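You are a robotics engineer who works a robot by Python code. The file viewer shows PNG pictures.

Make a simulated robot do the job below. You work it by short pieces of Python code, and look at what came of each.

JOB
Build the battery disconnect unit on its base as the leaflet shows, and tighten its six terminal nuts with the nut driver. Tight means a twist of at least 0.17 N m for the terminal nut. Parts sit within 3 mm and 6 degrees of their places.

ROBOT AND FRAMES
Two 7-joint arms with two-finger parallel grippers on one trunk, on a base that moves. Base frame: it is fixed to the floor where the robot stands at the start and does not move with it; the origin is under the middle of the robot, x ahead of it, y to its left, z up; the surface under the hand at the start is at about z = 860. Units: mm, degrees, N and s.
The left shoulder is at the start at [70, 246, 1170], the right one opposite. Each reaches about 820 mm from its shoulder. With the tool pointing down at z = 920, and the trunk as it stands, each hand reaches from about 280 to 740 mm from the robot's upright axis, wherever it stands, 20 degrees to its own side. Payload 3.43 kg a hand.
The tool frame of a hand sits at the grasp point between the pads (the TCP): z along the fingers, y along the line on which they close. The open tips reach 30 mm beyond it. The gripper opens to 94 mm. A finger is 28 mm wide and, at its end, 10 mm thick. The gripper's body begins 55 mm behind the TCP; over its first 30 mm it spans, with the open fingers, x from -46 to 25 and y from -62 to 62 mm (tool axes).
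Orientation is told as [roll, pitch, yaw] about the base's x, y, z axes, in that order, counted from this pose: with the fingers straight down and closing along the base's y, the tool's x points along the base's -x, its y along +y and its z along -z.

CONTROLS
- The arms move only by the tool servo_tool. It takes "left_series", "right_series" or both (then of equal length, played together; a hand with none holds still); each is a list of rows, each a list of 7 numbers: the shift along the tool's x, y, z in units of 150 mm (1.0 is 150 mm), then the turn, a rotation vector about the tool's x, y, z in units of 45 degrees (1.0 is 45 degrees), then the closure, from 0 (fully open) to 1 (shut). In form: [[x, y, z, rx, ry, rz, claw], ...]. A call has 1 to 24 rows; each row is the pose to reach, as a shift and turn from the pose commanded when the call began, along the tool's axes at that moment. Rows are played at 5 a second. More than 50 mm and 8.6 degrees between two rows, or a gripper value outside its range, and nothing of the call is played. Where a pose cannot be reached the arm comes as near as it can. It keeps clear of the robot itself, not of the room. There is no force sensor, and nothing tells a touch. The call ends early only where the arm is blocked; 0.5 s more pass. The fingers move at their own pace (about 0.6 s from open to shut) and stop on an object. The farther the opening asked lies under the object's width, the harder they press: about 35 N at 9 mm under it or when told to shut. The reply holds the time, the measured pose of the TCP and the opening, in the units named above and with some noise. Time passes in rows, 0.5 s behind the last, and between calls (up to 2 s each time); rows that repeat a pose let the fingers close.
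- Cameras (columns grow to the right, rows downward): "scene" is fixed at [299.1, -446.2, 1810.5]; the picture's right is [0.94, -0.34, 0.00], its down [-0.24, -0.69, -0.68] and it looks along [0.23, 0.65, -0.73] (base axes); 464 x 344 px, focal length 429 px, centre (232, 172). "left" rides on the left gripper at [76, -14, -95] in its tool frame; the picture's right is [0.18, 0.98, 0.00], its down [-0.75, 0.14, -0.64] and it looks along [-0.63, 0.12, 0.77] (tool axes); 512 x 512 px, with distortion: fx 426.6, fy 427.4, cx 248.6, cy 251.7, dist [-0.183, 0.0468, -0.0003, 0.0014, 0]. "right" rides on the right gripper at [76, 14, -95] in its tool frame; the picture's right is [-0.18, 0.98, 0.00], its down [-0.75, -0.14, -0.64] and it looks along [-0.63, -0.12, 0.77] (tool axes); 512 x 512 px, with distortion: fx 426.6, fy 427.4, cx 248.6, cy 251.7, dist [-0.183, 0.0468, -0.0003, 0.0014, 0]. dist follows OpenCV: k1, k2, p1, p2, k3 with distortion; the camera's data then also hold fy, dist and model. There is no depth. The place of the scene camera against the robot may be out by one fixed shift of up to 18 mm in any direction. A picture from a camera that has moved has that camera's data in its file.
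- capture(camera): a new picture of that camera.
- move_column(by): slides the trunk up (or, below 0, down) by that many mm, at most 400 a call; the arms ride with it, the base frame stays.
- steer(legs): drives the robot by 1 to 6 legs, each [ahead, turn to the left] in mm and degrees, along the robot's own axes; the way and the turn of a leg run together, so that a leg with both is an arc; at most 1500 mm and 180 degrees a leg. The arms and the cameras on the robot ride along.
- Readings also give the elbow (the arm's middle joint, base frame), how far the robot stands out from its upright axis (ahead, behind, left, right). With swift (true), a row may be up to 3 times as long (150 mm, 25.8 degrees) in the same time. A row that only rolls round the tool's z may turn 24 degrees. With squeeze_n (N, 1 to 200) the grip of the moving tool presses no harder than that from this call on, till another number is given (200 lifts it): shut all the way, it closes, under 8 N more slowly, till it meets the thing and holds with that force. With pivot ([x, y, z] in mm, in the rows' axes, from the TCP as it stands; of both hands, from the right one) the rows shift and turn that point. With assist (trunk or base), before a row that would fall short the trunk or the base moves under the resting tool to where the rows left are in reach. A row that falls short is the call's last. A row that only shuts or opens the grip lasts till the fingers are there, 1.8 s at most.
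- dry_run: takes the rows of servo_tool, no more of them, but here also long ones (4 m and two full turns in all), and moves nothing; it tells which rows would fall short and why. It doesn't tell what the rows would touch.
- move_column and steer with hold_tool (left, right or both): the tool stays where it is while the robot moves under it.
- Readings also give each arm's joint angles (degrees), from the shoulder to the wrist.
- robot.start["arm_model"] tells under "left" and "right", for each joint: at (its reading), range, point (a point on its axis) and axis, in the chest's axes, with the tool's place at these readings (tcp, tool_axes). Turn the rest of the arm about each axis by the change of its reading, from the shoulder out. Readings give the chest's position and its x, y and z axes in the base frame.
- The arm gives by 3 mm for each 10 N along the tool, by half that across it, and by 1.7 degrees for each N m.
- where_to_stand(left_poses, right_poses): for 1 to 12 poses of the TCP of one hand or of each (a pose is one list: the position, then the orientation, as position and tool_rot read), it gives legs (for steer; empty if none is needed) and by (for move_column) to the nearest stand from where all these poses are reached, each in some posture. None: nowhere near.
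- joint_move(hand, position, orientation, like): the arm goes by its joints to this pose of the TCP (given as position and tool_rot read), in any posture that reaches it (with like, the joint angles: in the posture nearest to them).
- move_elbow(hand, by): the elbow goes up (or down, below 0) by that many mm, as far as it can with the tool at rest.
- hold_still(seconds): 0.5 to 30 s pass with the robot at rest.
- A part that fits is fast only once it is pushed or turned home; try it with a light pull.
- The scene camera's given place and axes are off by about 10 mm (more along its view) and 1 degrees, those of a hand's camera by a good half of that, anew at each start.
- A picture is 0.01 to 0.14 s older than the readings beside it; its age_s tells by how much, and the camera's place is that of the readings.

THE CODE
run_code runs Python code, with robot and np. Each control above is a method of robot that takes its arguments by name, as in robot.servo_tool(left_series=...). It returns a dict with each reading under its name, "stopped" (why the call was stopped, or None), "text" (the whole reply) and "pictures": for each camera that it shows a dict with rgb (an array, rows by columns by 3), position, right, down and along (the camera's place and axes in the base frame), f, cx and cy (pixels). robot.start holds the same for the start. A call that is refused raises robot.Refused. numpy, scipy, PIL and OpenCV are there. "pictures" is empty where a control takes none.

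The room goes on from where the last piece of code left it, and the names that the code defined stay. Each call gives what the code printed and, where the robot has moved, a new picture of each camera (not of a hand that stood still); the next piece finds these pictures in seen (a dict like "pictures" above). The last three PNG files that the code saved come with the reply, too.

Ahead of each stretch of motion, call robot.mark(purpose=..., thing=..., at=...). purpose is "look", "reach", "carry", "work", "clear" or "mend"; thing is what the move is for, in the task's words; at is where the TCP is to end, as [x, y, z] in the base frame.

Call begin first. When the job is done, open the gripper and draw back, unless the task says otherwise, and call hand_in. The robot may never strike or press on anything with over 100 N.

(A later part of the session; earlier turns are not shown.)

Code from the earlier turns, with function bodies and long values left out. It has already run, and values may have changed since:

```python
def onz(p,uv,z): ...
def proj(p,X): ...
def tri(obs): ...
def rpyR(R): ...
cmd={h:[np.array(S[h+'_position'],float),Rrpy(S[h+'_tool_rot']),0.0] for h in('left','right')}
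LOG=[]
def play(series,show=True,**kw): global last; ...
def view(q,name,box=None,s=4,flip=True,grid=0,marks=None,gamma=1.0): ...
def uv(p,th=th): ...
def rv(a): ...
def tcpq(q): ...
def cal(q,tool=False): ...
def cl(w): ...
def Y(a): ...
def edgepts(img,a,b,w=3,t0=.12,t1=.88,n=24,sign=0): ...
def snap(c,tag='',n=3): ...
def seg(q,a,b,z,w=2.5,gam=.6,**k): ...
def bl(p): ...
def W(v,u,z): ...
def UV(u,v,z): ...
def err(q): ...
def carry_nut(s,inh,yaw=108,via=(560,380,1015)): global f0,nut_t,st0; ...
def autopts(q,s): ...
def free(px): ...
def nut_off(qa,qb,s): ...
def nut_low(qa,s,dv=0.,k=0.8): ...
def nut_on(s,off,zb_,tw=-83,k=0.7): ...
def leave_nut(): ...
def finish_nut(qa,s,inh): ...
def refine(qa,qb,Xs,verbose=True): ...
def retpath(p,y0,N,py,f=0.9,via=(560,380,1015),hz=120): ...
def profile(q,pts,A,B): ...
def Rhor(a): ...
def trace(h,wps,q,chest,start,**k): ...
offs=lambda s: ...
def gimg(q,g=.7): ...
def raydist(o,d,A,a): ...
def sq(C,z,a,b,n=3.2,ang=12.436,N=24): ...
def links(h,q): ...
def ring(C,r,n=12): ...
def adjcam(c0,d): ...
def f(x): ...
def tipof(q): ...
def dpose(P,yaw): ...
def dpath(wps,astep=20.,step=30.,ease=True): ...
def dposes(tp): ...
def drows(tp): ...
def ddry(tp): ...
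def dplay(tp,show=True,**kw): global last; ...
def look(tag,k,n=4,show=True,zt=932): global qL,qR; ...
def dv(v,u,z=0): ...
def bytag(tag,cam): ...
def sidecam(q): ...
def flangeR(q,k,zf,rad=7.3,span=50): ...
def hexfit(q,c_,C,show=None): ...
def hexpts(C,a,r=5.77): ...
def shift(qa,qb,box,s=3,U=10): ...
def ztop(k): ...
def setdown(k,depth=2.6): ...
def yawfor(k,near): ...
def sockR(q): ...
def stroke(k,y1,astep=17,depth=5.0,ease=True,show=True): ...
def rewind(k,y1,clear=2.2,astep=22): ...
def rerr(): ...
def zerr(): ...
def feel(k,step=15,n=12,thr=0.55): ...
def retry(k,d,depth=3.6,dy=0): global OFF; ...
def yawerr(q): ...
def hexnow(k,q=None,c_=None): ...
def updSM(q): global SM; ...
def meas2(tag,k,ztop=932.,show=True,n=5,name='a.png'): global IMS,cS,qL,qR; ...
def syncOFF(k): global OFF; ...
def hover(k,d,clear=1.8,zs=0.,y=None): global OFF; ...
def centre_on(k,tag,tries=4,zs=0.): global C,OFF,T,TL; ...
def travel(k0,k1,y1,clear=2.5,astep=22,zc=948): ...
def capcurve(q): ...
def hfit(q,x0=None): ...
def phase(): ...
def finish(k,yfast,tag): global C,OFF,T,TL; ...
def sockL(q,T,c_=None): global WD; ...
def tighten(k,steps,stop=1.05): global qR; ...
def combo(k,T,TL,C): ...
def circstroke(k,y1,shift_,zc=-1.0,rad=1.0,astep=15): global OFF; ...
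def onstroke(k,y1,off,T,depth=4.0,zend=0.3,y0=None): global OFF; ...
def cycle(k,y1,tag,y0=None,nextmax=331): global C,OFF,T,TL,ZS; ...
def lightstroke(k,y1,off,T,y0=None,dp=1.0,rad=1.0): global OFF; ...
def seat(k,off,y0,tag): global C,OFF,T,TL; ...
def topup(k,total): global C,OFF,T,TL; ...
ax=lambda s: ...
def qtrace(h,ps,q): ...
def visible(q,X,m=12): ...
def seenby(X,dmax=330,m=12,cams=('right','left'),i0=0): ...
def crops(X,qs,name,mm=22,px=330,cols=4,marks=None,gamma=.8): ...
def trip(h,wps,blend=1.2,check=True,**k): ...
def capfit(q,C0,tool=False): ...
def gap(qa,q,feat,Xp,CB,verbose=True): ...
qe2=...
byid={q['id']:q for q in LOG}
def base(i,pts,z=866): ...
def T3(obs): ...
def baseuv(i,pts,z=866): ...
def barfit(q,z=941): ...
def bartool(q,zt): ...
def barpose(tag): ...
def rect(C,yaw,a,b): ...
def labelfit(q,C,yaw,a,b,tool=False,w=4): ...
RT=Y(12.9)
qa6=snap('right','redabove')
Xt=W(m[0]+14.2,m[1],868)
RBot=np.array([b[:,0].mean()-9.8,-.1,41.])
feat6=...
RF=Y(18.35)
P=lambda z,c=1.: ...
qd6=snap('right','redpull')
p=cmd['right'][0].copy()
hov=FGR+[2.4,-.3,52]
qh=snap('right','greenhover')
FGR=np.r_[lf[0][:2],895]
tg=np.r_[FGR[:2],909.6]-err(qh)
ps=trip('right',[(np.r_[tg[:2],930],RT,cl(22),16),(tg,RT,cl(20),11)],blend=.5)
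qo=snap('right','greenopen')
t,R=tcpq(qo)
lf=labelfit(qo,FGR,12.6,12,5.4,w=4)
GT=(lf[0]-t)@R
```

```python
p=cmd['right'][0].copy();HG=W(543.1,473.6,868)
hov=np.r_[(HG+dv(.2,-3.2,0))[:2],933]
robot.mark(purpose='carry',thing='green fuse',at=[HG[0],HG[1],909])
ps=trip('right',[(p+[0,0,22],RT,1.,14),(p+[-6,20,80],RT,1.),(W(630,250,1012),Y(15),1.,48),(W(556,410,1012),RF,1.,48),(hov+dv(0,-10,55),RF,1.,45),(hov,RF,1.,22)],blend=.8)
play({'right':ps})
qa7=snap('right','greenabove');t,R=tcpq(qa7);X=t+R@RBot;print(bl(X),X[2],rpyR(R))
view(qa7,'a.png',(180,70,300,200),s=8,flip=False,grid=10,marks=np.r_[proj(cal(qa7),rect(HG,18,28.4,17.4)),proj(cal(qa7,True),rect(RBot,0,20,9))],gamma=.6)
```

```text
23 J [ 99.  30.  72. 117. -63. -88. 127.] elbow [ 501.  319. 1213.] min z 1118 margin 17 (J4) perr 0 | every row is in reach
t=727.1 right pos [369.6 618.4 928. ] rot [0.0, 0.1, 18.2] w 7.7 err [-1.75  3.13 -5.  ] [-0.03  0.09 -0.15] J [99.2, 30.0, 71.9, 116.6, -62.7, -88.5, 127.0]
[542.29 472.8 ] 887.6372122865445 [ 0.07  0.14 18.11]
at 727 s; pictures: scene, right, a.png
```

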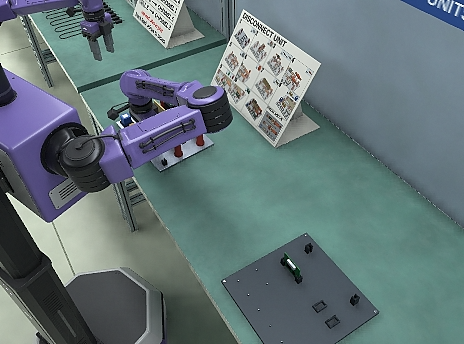

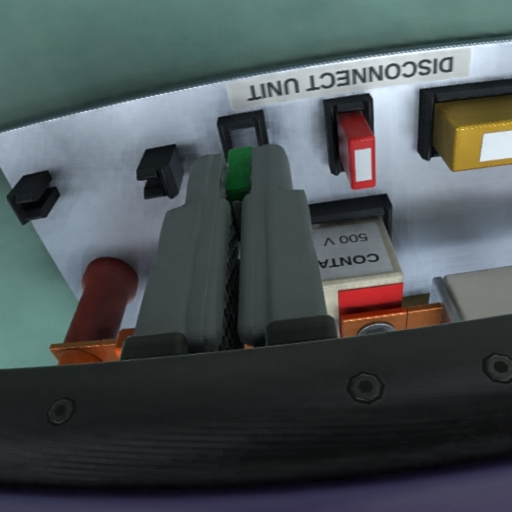

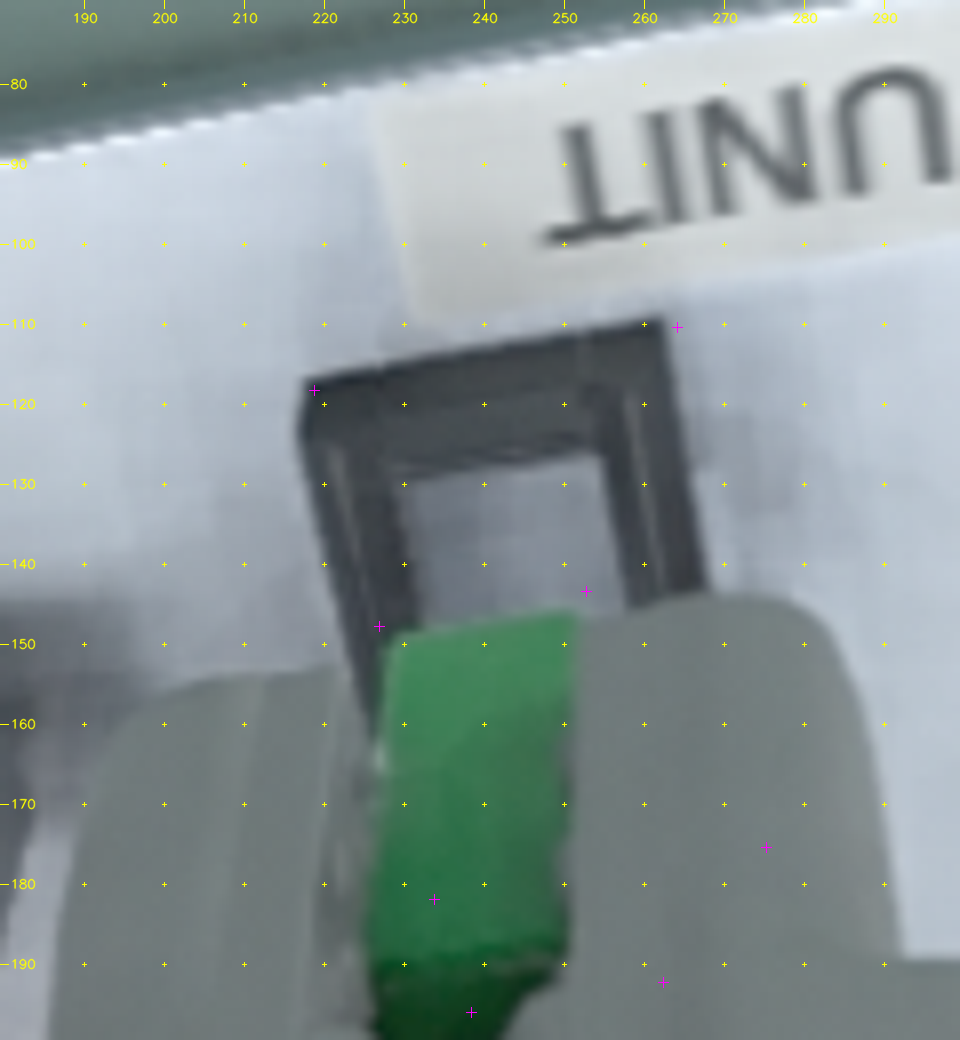

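```python
ca=cal(qa7);cs=onz(ca,np.array([(217.6,116.8),(262.5,109)]),868);print([bl(x) for x in cs])
m=bl(cs.mean(0));Xt=W(m[0]+14.2,m[1],868)
b=onz(cal(qa7,True),np.array([(228,149),(252.5,145.2)]),41);RBot=np.array([b[:,0].mean()-9.8,-.1,41.]);print(RBot)
e=Xt-(t+R@RBot);print(bl(Xt),bl(e),e[2])
feat7=[onz(ca,px,868) for px in [(217.6,116.8),(262.5,109),(255,93),(275,88),(298,85),(330,81),(362,76),(324,100),(371,93),(176,144)]]
p=cmd['right'][0]+np.r_[.85*e[:2],0];h_=-e[2]-10.5
play({'right':[(p+[0,0,-z],RF,1.) for z in (h_*.3,h_*.75,h_)]})
qb7=snap('right','greenlow');e=gap(qa7,qb7,feat7,Xt,RBot)
view(qb7,'a.png',(180,70,300,200),s=7,flip=False,gamma=.6)
```

```text
[array([528.2 , 464.57]), array([528.25, 481.75])]
[-0.5 -0.1 41. ]
[542.42 473.16] [-0.24  0.36] -19.636294635896206
t=728.1 right pos [368.3 616.2 920.5] rot [0.0, 0.1, 18.1] w 7.7 err [-2.76  0.71 -3.36] [-0.03  0.09 -0.25] J [98.5, 29.8, 71.1, 116.5, -64.0, -87.6, 126.8]
  tracked 9 of 9 shift [0.61 0.26] -0.25 res [0.8 0.4 0.5 0.1 0.3 0.3 0.3 0.5 0.7]
target minus part [0.63 0.92] height of part above target 11.6 err [-1.65  1.63] -3.27
at 728 s; pictures: scene, right, a.png
```

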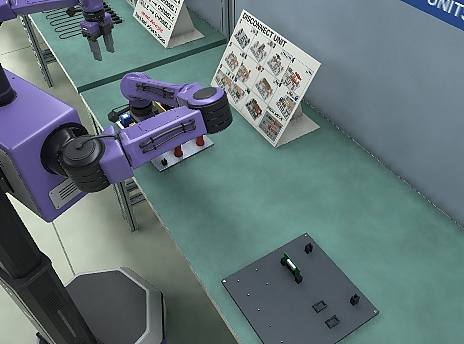

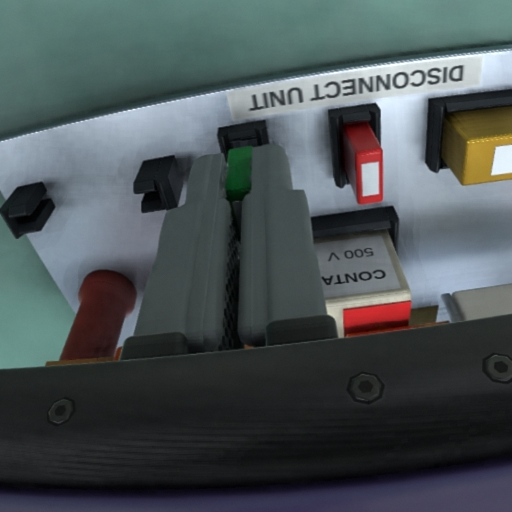

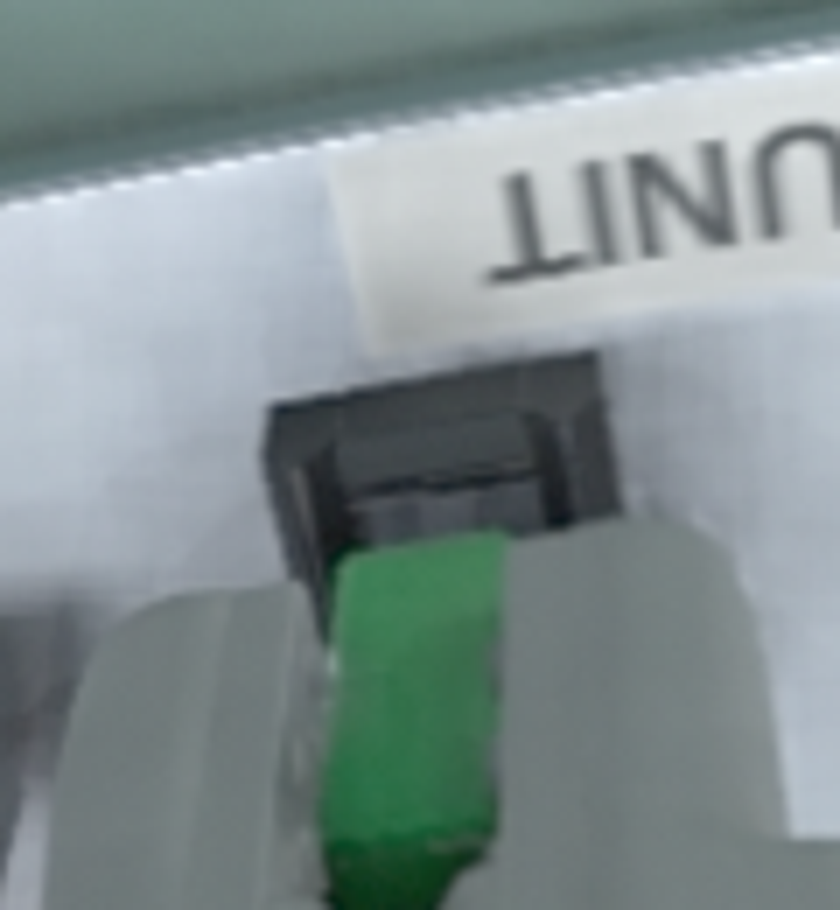

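```python
robot.mark(purpose='work',thing='green fuse',at=[Xt[0],Xt[1],909])
p=cmd['right'][0]+np.r_[.8*e[:2],0];z0=p[2]+e[2]
play({'right':[P(z) for z in (10,7.5,4,0,-4,-7,-8)]})
qc7=snap('right','greenpress');e=gap(qa7,qc7,feat7,Xt,RBot)
view(qc7,'a.png',(180,80,300,210),s=6,flip=False,gamma=.6)
if abs(e[2])<1:
    play({'right':[P(z) for z in (-3.5,1,4)]})
    qd7=snap('right','greenpull');e=gap(qa7,qd7,feat7,Xt,RBot)
    view(qd7,'b.png',(180,80,300,210),s=6,flip=False,gamma=.6)
```

```text
t=729.6 right pos [369.3 618.2 907.9] rot [0.1, -0.2, 18.2] w 7.7 err [-2.01  1.85  3.63] [ 0.16 -0.16 -0.15] J [95.7, 29.4, 71.0, 115.3, -67.1, -87.0, 126.7]
  tracked 9 of 9 shift [-0.28 -0.47] -0.13 res [0.2 1.4 0.1 0.2 0.2 0.1 0.5 1.1 0.5]
target minus part [-0.38  0.12] height of part above target -1.04 err [-1.39  1.63] 3.69
at 730 s; pictures: scene, right, a.png
```

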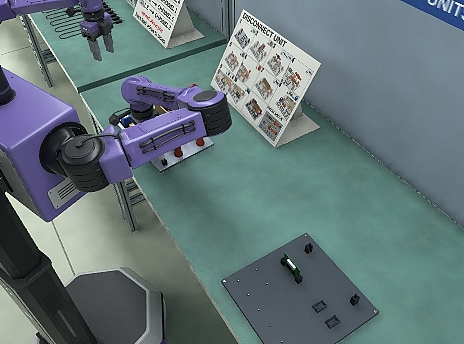

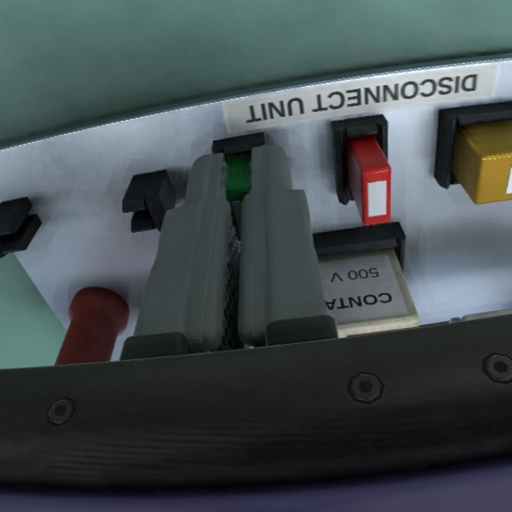

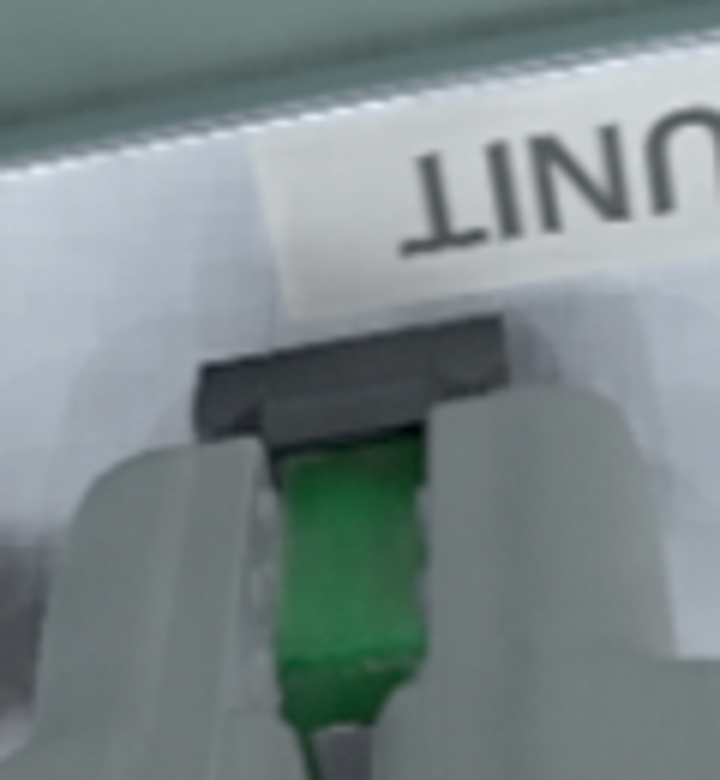

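```python
z0-=1
play({'right':[P(z) for z in (-3,1,4)]})
qd7=snap('right','greenpull');e=gap(qa7,qd7,feat7,Xt,RBot)
L_=seenby(UV(-85,607,900),400,m=6);print([(q['id'],q['tag'],q['cam'][0],round(d)) for q,d in L_])
crops(UV(-85,605,893),[q for q,d in L_[:8]],'a.png',mm=48,gamma=.6)
qbh=[q for q in LOG if q['tag']=='barhover'][0];qbo=[q for q in LOG if q['tag']=='baropen'][0]
view(qbh,'b.png',(370,100,450,280),s=6,flip=False,grid=10,gamma=.6);view(qbo,'c.png',(385,135,475,330),s=6,flip=False,grid=10,gamma=.6)
```

```text
t=730.6 right pos [369.6 618.4 908.3] rot [-0.1, 0.4, 18.2] w 7.7 err [-1.71  2.05 -6.97] [-0.22  0.35 -0.15] J [96.2, 29.4, 70.8, 115.6, -66.3, -86.9, 126.6]
  tracked 9 of 9 shift [ 0.23 -0.13] -0.18 res [0.4 0.6 0.  0.1 0.2 0.1 0.5 1.3 0.5]
target minus part [-0.3   0.17] height of part above target -0.56 err [-1.07  1.71] -6.83
[(76, 'n4open', 'r', 97), (81, 'n5open', 'r', 106), (77, 'n4open', 'r', 108), (311, 'cap1grip', 'r', 154), (328, 'baropen', 'r', 204), (329, 'bargrip', 'r', 204), (327, 'barhover', 'r', 232), (52, 'tray', 'r', 275)]
at 731 s; pictures: scene, a.png, b.png, c.png
```

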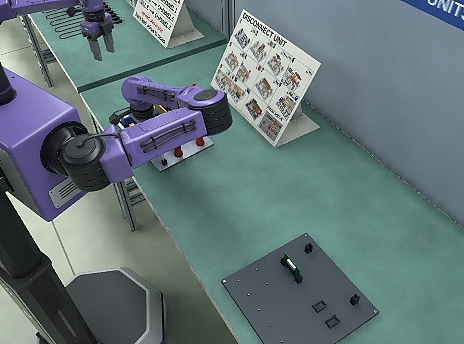

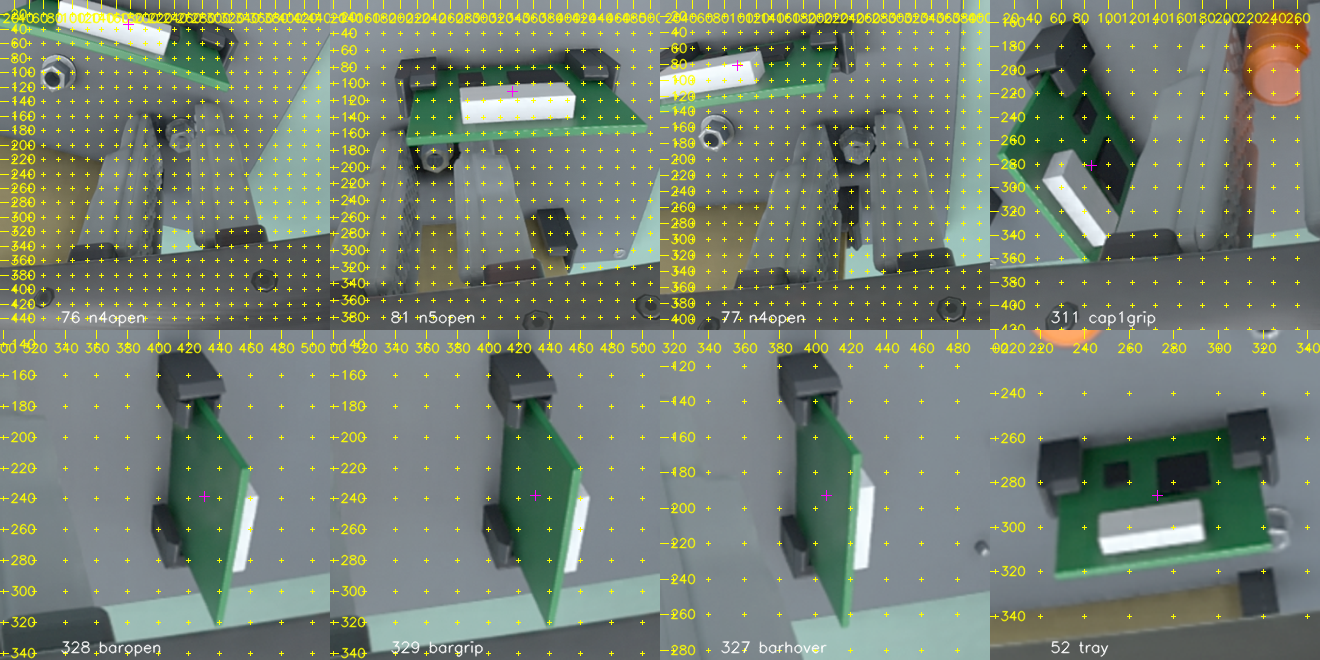

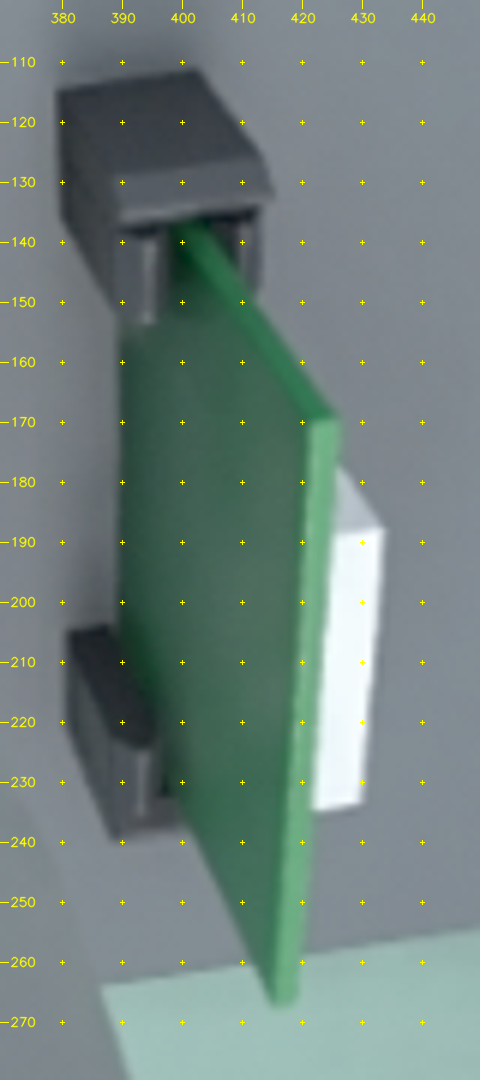

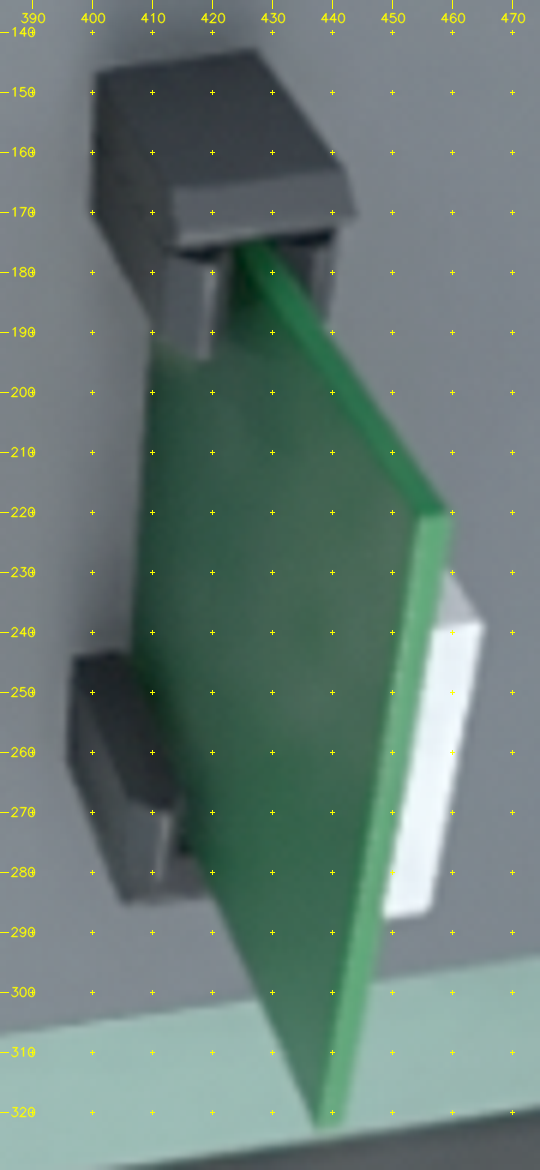

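```python
view(byid[81],'a.png',(160,50,512,190),s=3.6,flip=False,grid=20,gamma=.7)
def TU(obs):
    X,r=tri([(cal(q),p) for q,p in obs]);print(np.round(uv(X),1),X[2].round(1),r);return X
TU([(qbh,(423.7,169.7)),(qbo,(457,220.3))]);TU([(qbh,(416.5,267.3)),(qbo,(439.5,322.3))])
TU([(qbh,(433.7,187.3)),(qbo,(465.5,238.3))]);TU([(qbh,(430,233.3)),(qbo,(456,286.7))])
baseuv(qbh,[(379,114.7),(402.5,111),(380.5,204.8)],868);baseuv(qbo,[(400.3,146.7),(427.3,142.6),(396.5,244)],868)
```

```text
[-112.9  605. ] 916.9 [array([ 0.2, -0.1]), array([-0.2,  0.1])]
[-53.5 604.9] 917.7 [array([ 0.4, -0.2]), array([-0.4,  0.2])]
[-100.4  598.3] 913.7 [array([ 0.1, -0.1]), array([-0.1,  0.1])]
[-72.  597.9] 913.4 [array([-0.1,  0.1]), array([ 0.1, -0.1])]
327 [(-120.2, 613.3), (-120.4, 600.5), (-61.5, 612.9)]
328 [(-120.7, 613.6), (-121.0, 600.8), (-62.3, 613.0)]
at 731 s; pictures: a.png
```

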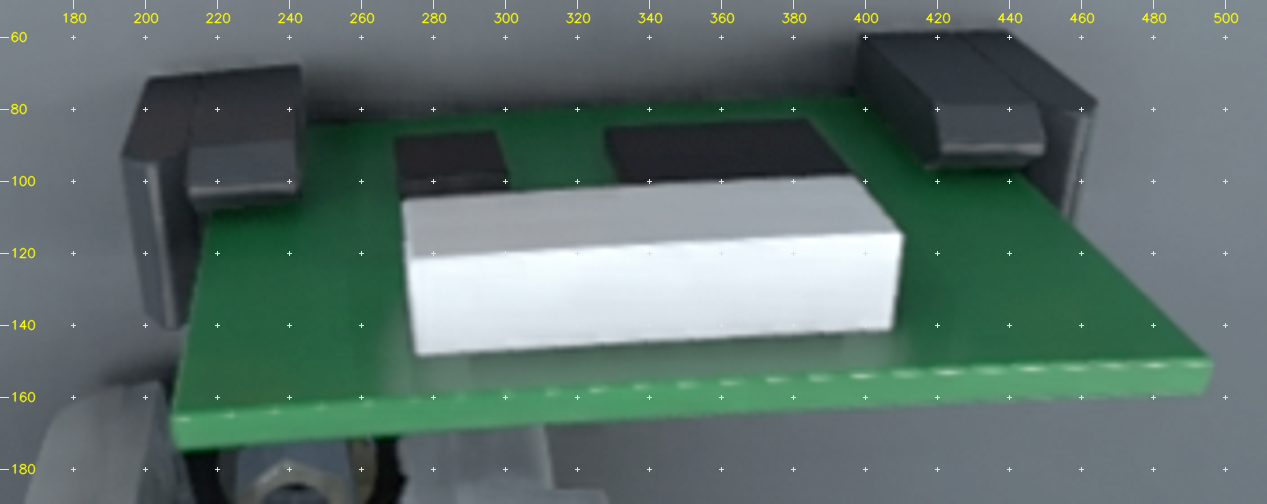

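```python
q81=byid[81]
A=TU([(qbh,(423.7,169.7)),(qbo,(457,220.3)),(q81,(208,170.3))]);B_=TU([(qbh,(416.5,267.3)),(qbo,(439.5,322.3)),(q81,(495.7,154))])
TU([(qbh,(433.7,187.3)),(qbo,(465.5,238.3)),(q81,(273.7,121.3))]);TU([(qbh,(430,233.3)),(qbo,(456,286.7)),(q81,(410.7,114.2))])
baseuv(81,[(201,70.8),(243,67.5),(398,58.5),(440,57.7),(300,81.5),(390,77)],868)
print(np.linalg.norm(A-B_))
for q,pts in ((qe2,[(357.7,56.2),(388,52.5),(359.5,85.5),(363.3,173.3),(372,172),(380,170.8),(388.5,169.5),(364,194)]),): base(q,pts,868)
view(qa7,'a.png',(0,130,200,240),s=6,flip=False,grid=10,gamma=.5)
```

```text
[-114.6  605.9] 919.1 [array([-0.1, -0.6]), array([0.2, 0.4]), array([0.5, 0.3])]
[-54.9 605.4] 918.8 [array([ 0.3, -0.6]), array([-0.3,  0.3]), array([0.7, 0.3])]
[-100.8  598.5] 914.1 [array([ 0.1, -0.2]), array([0.1, 0. ]), array([0.5, 0.4])]
[-73.  598.3] 914.2 [array([-0.1, -0.3]), array([ 0.3, -0.1]), array([0.9, 0.6])]
81 [(-120.3, 600.1), (-107.9, 600.2), (-62.2, 599.7), (-49.3, 599.6), (-91.3, 605.5), (-64.1, 605.3)]
59.63868491888941
324 [(549.9, 374.4), (536.9, 374.5), (549.8, 387.4), (549.6, 432.4), (545.2, 432.3), (541.2, 432.3), (536.9, 432.2), (549.5, 444.7)]
at 731 s; pictures: a.png
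```

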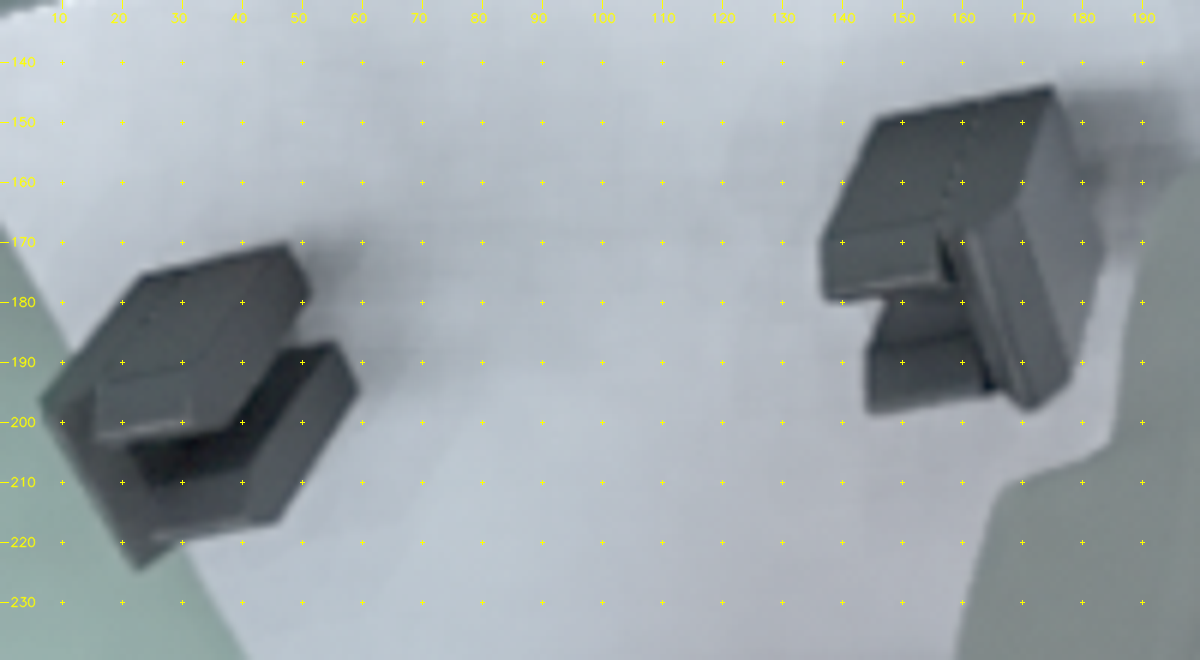

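```python
base(qa7,[(23,175.8),(47.5,170.2),(145.5,149.3),(175.3,143.8),(59.5,194.5),(183.5,171)],868)
robot.mark(purpose='clear',thing='green fuse',at=list(np.r_[p[:2],960]))
play({'right':[P(0),P(0,cl(20))]})
qe7=snap('right','greenlet')
PC=UV(-84.8,605.8,918);RT=Y(12.3)
p=cmd['right'][0].copy();hov=PC+[3.2,-.6,54]
ps=trip('right',[(p+[0,0,42],RF,cl(20),24),(W(552,415,1000),RF,cl(36),47),(W(630,250,1003),Y(15),cl(60),48),(hov+[-8,36,28],RT,cl(78),48),(hov,RT,cl(78),26)],blend=.8)
robot.mark(purpose='reach',thing='circuit board',at=[PC[0],PC[1],929])
for x in ps: print(np.round(bl(x[0]),1),x[0][2].round(),round(x[2],2),end='; ')
play({'right':ps})
qh=snap('right','pcbhover')
view(qh,'a.png',(140,80,360,240),s=5,flip=False,grid=10,marks=proj(cal(qh),rect(PC,12.4,2.4,60)),gamma=.7)
```

```text
365 [(536.1, 375.6), (536.0, 388.2), (535.9, 433.2), (535.9, 445.7), (548.5, 388.1), (548.4, 445.6)]
t=731.3 right pos [370.7 617.5 907.8] rot [0.0, 0.3, 18.2] w 19.6 err [-0.61  1.15 -3.47] [-0.09  0.28 -0.15] J [96.2, 29.4, 70.5, 115.5, -66.7, -86.6, 126.5]
18 J [ 120.  119.   72.   97.  -60. -124.   44.] elbow [ 285.   -1. 1111.] min z 1111 margin 16 (J4) perr 0 | every row is in reach
[543.6 471.4] 923.0 0.79; [544.1 467.9] 947.0 0.79; [547.2 447.2] 973.0 0.72; [556.1 411.2] 994.0 0.61; [572.9 370.8] 1001.0 0.55; [592.7 329. ] 1002.0 0.48; [612.4 287.2] 1002.0 0.42; [625.3 244.1] 1003.0 0.36; [625.9 198.8] 1003.0 0.34; [622.1 152.7] 1002.0 0.31; [618.4 106.5] 1002.0 0.29; [614.7  60.4] 1001.0 0.26; [611.   14.3] 1001.0 0.24; [607.2 -31.8] 1001.0 0.21; [603.6 -77.4] 1000.0 0.19; [ 600.6 -112.5] 993.0 0.17; [ 598.5 -134.8] 980.0 0.17; [ 597.6 -144.7] 972.0 0.17; t=735.4 right pos [609.9  45.2 967.2] rot [0.1, 0.4, 12.2] w 77.6 err [-3.15 -1.85 -4.8 ] [ 0.01  0.41 -0.1 ] J [118.1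, 119.6, 72.1, 97.5, -59.9, -122.6, 43.4]
at 735 s; pictures: scene, right, a.png
```

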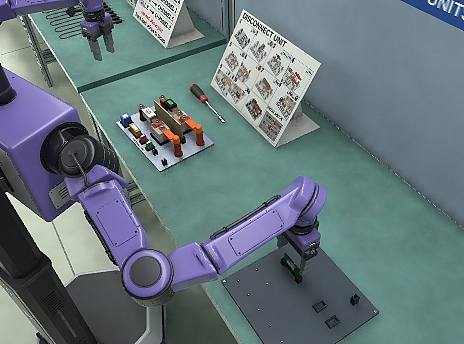

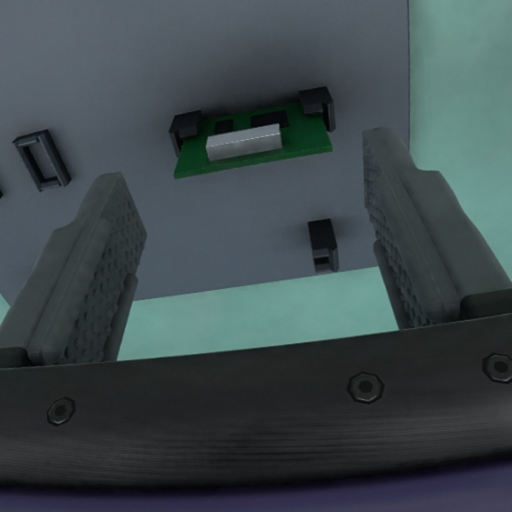

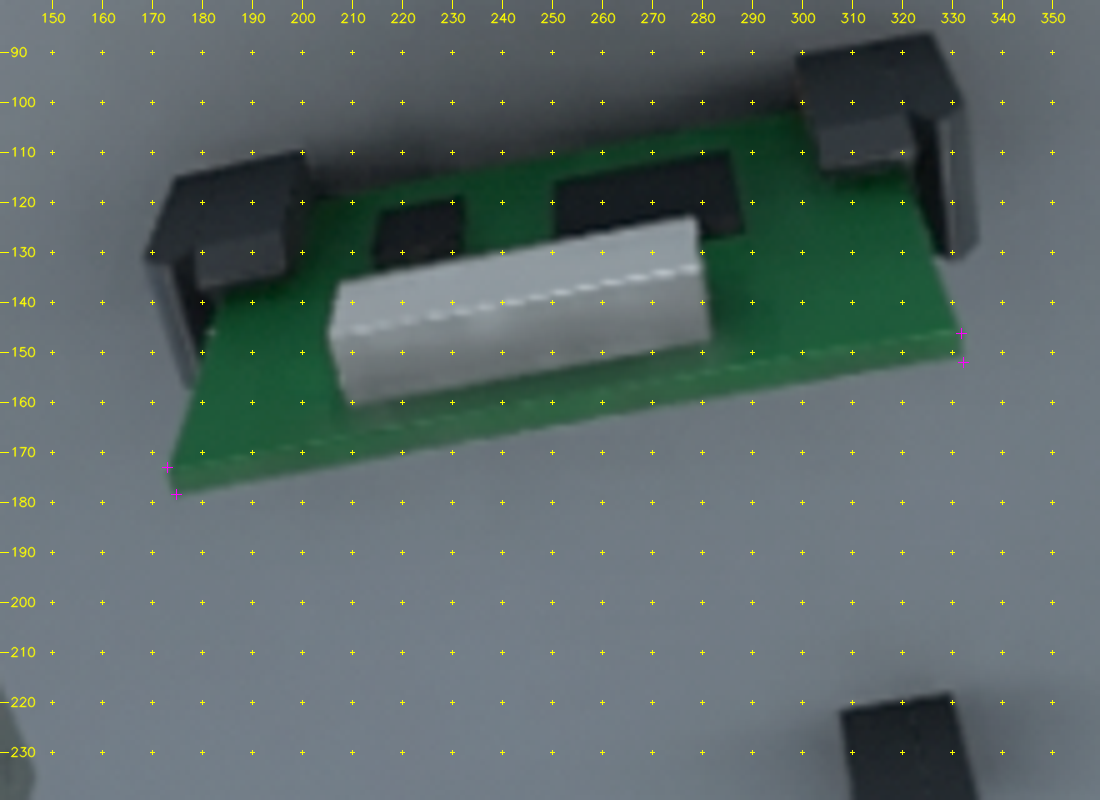

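```python
ca=cal(qh);X=onz(ca,np.array([(173.3,173),(174,178.7),(331.7,146.3),(332.2,151)]),918);print([uv(x) for x in X])
PC=X.mean(0);c,a_=seg(qh,(174,178.7),(332.2,151),918,w=2.5);print(PC,uv(PC),a_)
t,R=tcpq(qh);print(err(qh),rpyR(R))
RT=Y(a_-90+.1)
tg=np.r_[PC[:2],929.5]-err(qh);tg[:2]-=(R[:,2]*20)[:2]
ps=trip('right',[(np.r_[tg[:2],954],RT,cl(76),16),(tg,RT,cl(70),12)],blend=.5)
play({'right':ps})
qo=snap('right','pcbopen');t,R=tcpq(qo)
view(qo,'a.png',(110,100,390,270),s=4,flip=False,grid=10,marks=proj(cal(qo),rect(PC,a_-90,2.4,60)),gamma=.7)
print((PC-t)@R)
```

```text
[array([-114.68,  604.58]), array([-115.13,  607.02]), array([-54.81, 604.66]), array([-54.77, 606.59])]
[609.77  47.58 918.  ] [-84.85 605.71] 103.06812741067272
[-3.54 -1.56 -5.42] [ 0.18  0.37 12.14]
4 J [ 120.  120.   66.   97.  -65. -116.   39.] elbow [ 282.   -0. 1105.] min z 1105 margin 27 (J2) perr 0 | every row is in reach
t=737.1 right pos [611.1  48.2 928.6] rot [0.0, 0.1, 12.8] w 69.5 err [-2.35 -0.9  -6.32] [-0.02  0.1  -0.37] J [121.1, 120.7, 65.4, 97.1, -66.1, -116.1, 39.1]
[ 1.99 -0.99 11.72]
at 737 s; pictures: scene, right, a.png
```

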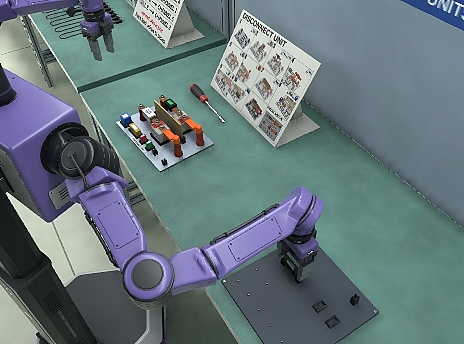

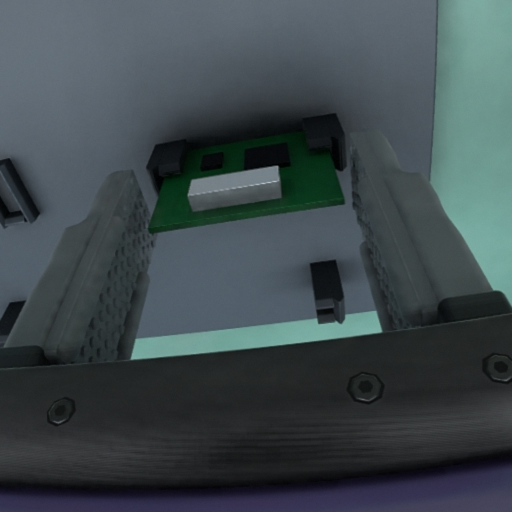

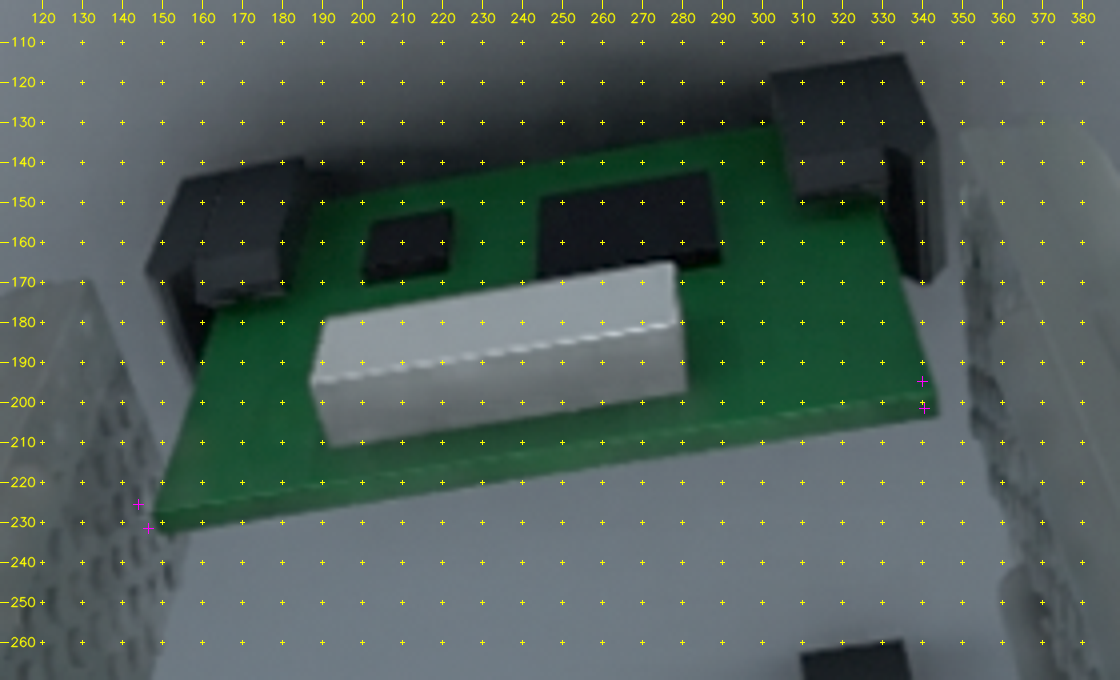

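```python
play({'right':[(cmd['right'][0],RT,1.)]})
qg=snap('right','pcbgrip')
view(qg,'a.png',(110,100,390,270),s=4,flip=False,grid=10,gamma=.7)
```

```text
t=738.0 right pos [610.9  48.4 928.4] rot [0.0, 0.1, 12.8] w 58.8 err [-2.55 -0.7  -6.52] [-0.02  0.1  -0.37] J [121.0, 120.7, 65.4, 97.1, -66.1, -116.0, 39.1]
at 738 s; pictures: scene, right, a.png
```

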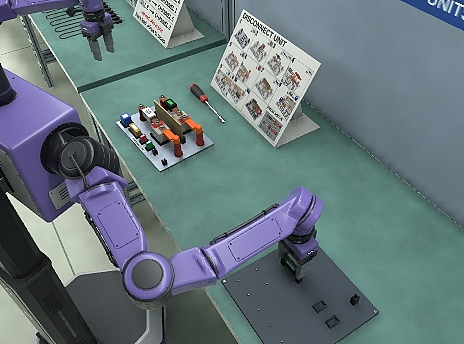

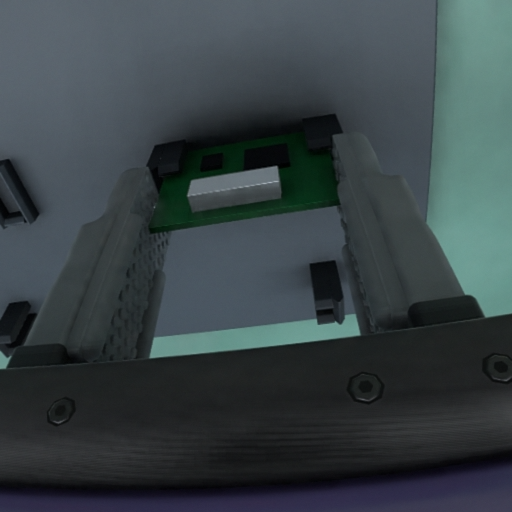

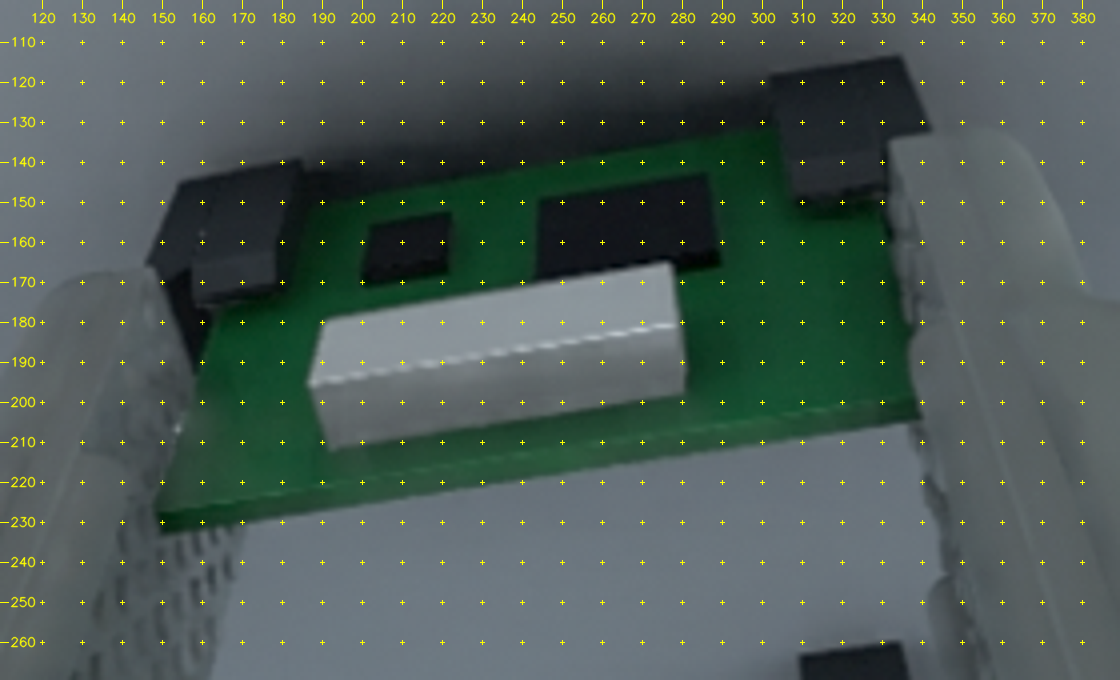

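```python
def pcbtool(q,zt=11.7):
    c_=cal(q,True);img=255*(q['rgb']/255.)**.7;gi=img[...,1]-.5*(img[...,0]+img[...,2])
    T_=onz(c_,edgepts(gi,(172,229.7),(332,205.3),w=3.5,t0=0,t1=1,n=40),zt);B_=onz(c_,edgepts(gi,(190,149),(298,131),w=3.5,t0=0,t1=1,n=40),zt+50)
    kt=np.polyfit(T_[:,1],T_[:,0],1);kb=np.polyfit(B_[:,1],B_[:,0],1)
    print('top x',round(kt[1]+1.1,2),'yaw',np.degrees(kt[0]).round(2),'bottom x',round(kb[1]-1.1,2),'yaw',np.degrees(kb[0]).round(2));return kt,kb
kt,kb=pcbtool(qg);RBot=np.array([kb[1]-1.1,-.1,61.7])
p=cmd['right'][0].copy();HP=W(542.8,410.3,868);RF=Y(18.2)
hov=np.r_[(HP+dv(1.0,-2.6,0)-RF@RBot)[:2],966]
robot.mark(purpose='carry',thing='circuit board',at=[HP[0],HP[1],930])
ps=trip('right',[(p+[0,0,34],RT,1.,14),(p+[-6,20,80],RT,1.),(W(625,240,1026),Y(15),1.,48),(hov+dv(4,-30,58),RF,1.,45),(hov+[0,0,22],RF,1.,26),(hov,RF,1.,20)],blend=.8)
for x in ps: print(np.round(bl(x[0]),1),x[0][2].round(),end='; ')
play({'right':ps})
qa8=snap('right','pcbabove');t,R=tcpq(qa8);kt,kb=pcbtool(qa8);RBot=np.array([kb[1]-1.1,-.1,61.7]);X=t+R@RBot;print(bl(X),X[2],rpyR(R))
view(qa8,'a.png',(130,70,370,240),s=5,flip=False,grid=10,marks=proj(cal(qa8),rect(HP,18,12.8,70.3)),gamma=.5)
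```

```text
top x 1.03 yaw 0.17 bottom x 0.71 yaw 0.07
19 J [100.  46.  77. 127. -59. -97. 126.] elbow [ 505.  244. 1207.] min z 1105 margin 13 (J4) perr 0 | every row is in reach
[ 598.6 -142.9] 942.0; [ 598.6 -142.9] 955.0; [ 598.7 -138.8] 975.0; [ 599.4 -121.6] 1002.0; [601.7 -85. ] 1016.0; [605.1 -38.3] 1017.0; [608.4   8.5] 1019.0; [611.8  55.3] 1020.0; [615.1 102.1] 1022.0; [618.5 148.9] 1023.0; [621.8 195.7] 1025.0; [618.8 240.4] 1026.0; [602.5 280.6] 1025.0; [581.1 319.1] 1025.0; [560.6 356.6] 1023.0; [548.5 384.3] 1014.0; [545.5 400.4] 995.0; [544.5 407.8] 976.0; [544.5 407.8] 966.0; t=742.4 right pos [391.2 557.4 962.4] rot [0.3, 0.4, 18.0] w 58.8 err [-0.64  1.29 -3.6 ] [ 0.16  0.47 -0.2 ] J [99.9, 45.1, 75.9, 126.9, -59.5, -95.7, 125.7]
top x 0.95 yaw 0.11 bottom x 0.16 yaw 0.09
[543.85 410.01] 900.9652199714363 [ 0.3   0.3  17.96]
at 742 s; pictures: scene, right, a.png
```

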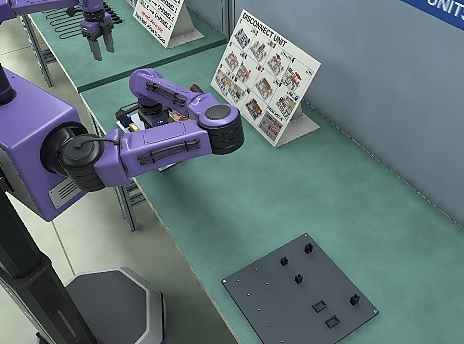

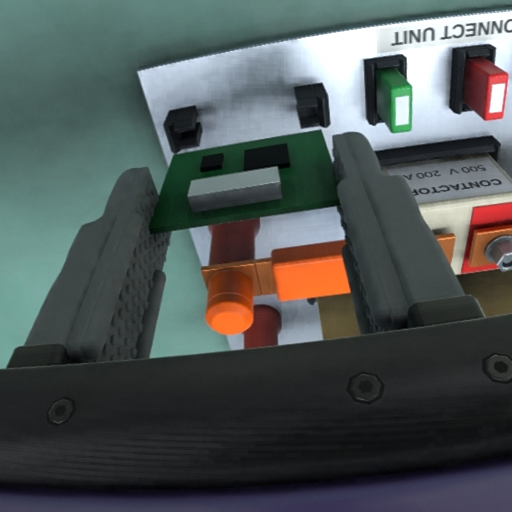

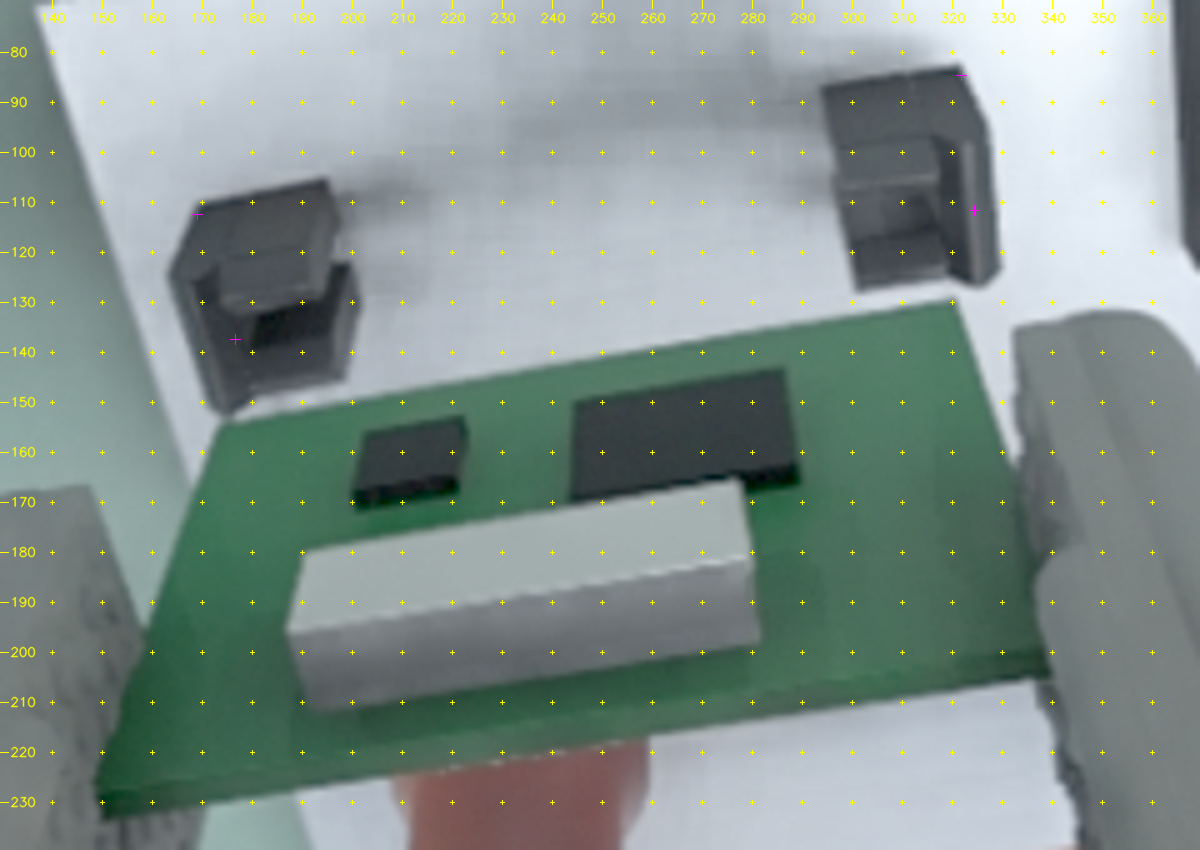

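```python
ca=cal(qa8);cs=onz(ca,np.array([(168.5,110.2),(195,105),(293.6,86.7),(321.8,82.5)]),868);print([bl(x) for x in cs])
b=onz(cal(qa8,True),np.array([(173.3,154.4),(321,129.2)]),61.7);print(b,np.linalg.norm(b[1]-b[0]))
RBot=np.array([b[:,0].mean()-1.1,b[:,1].mean(),61.7])
m=bl(cs.mean(0));Xt=W(m[0]+6.4,m[1],868);e=Xt-(t+R@RBot);print(bl(Xt),bl(e),e[2])
feat8=[onz(ca,px,868) for px in [(168.5,110.2),(195,105),(293.6,86.7),(321.8,82.5),(138,71),(398,38),(420,35),(445,32),(365,59),(404,54)]]
p=cmd['right'][0]+np.r_[.85*e[:2],0];h_=-e[2]-21.5
play({'right':[(p+[0,0,-z],RF,1.) for z in (h_*.3,h_*.75,h_)]})
qb8=snap('right','pcblow');e=gap(qa8,qb8,feat8,Xt,RBot);print(rpyR(tcpq(qb8)[1]))
view(qb8,'a.png',(130,70,370,240),s=4,flip=False,gamma=.5)
```

```text
[array([535.33, 375.23]), array([535.41, 387.85]), array([535.25, 432.98]), array([535.41, 445.58])]
[[  1.39 -29.63  61.7 ]
 [  1.49  29.79  61.7 ]] 59.42513595630341
[541.75 410.41] [-1.93  0.22] -32.96712958171463
t=743.4 right pos [388.9 556.  951.4] rot [0.3, 0.4, 18.0] w 58.8 err [-1.32  0.22 -3.13] [ 0.16  0.47 -0.2 ] J [98.7, 44.9, 74.9, 127.1, -61.9, -94.3, 125.7]
  tracked 10 of 10 shift [-0.27 -0.01] -0.28 res [0.2 0.2 0.2 0.4 0.6 0.4 0.4 0.4 0.1 0.5]
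target minus part [0.43 0.42] height of part above target 21.03 err [-0.85  1.57] -3.81
[ 0.32  0.34 17.9 ]
at 743 s; pictures: scene, right, a.png
```

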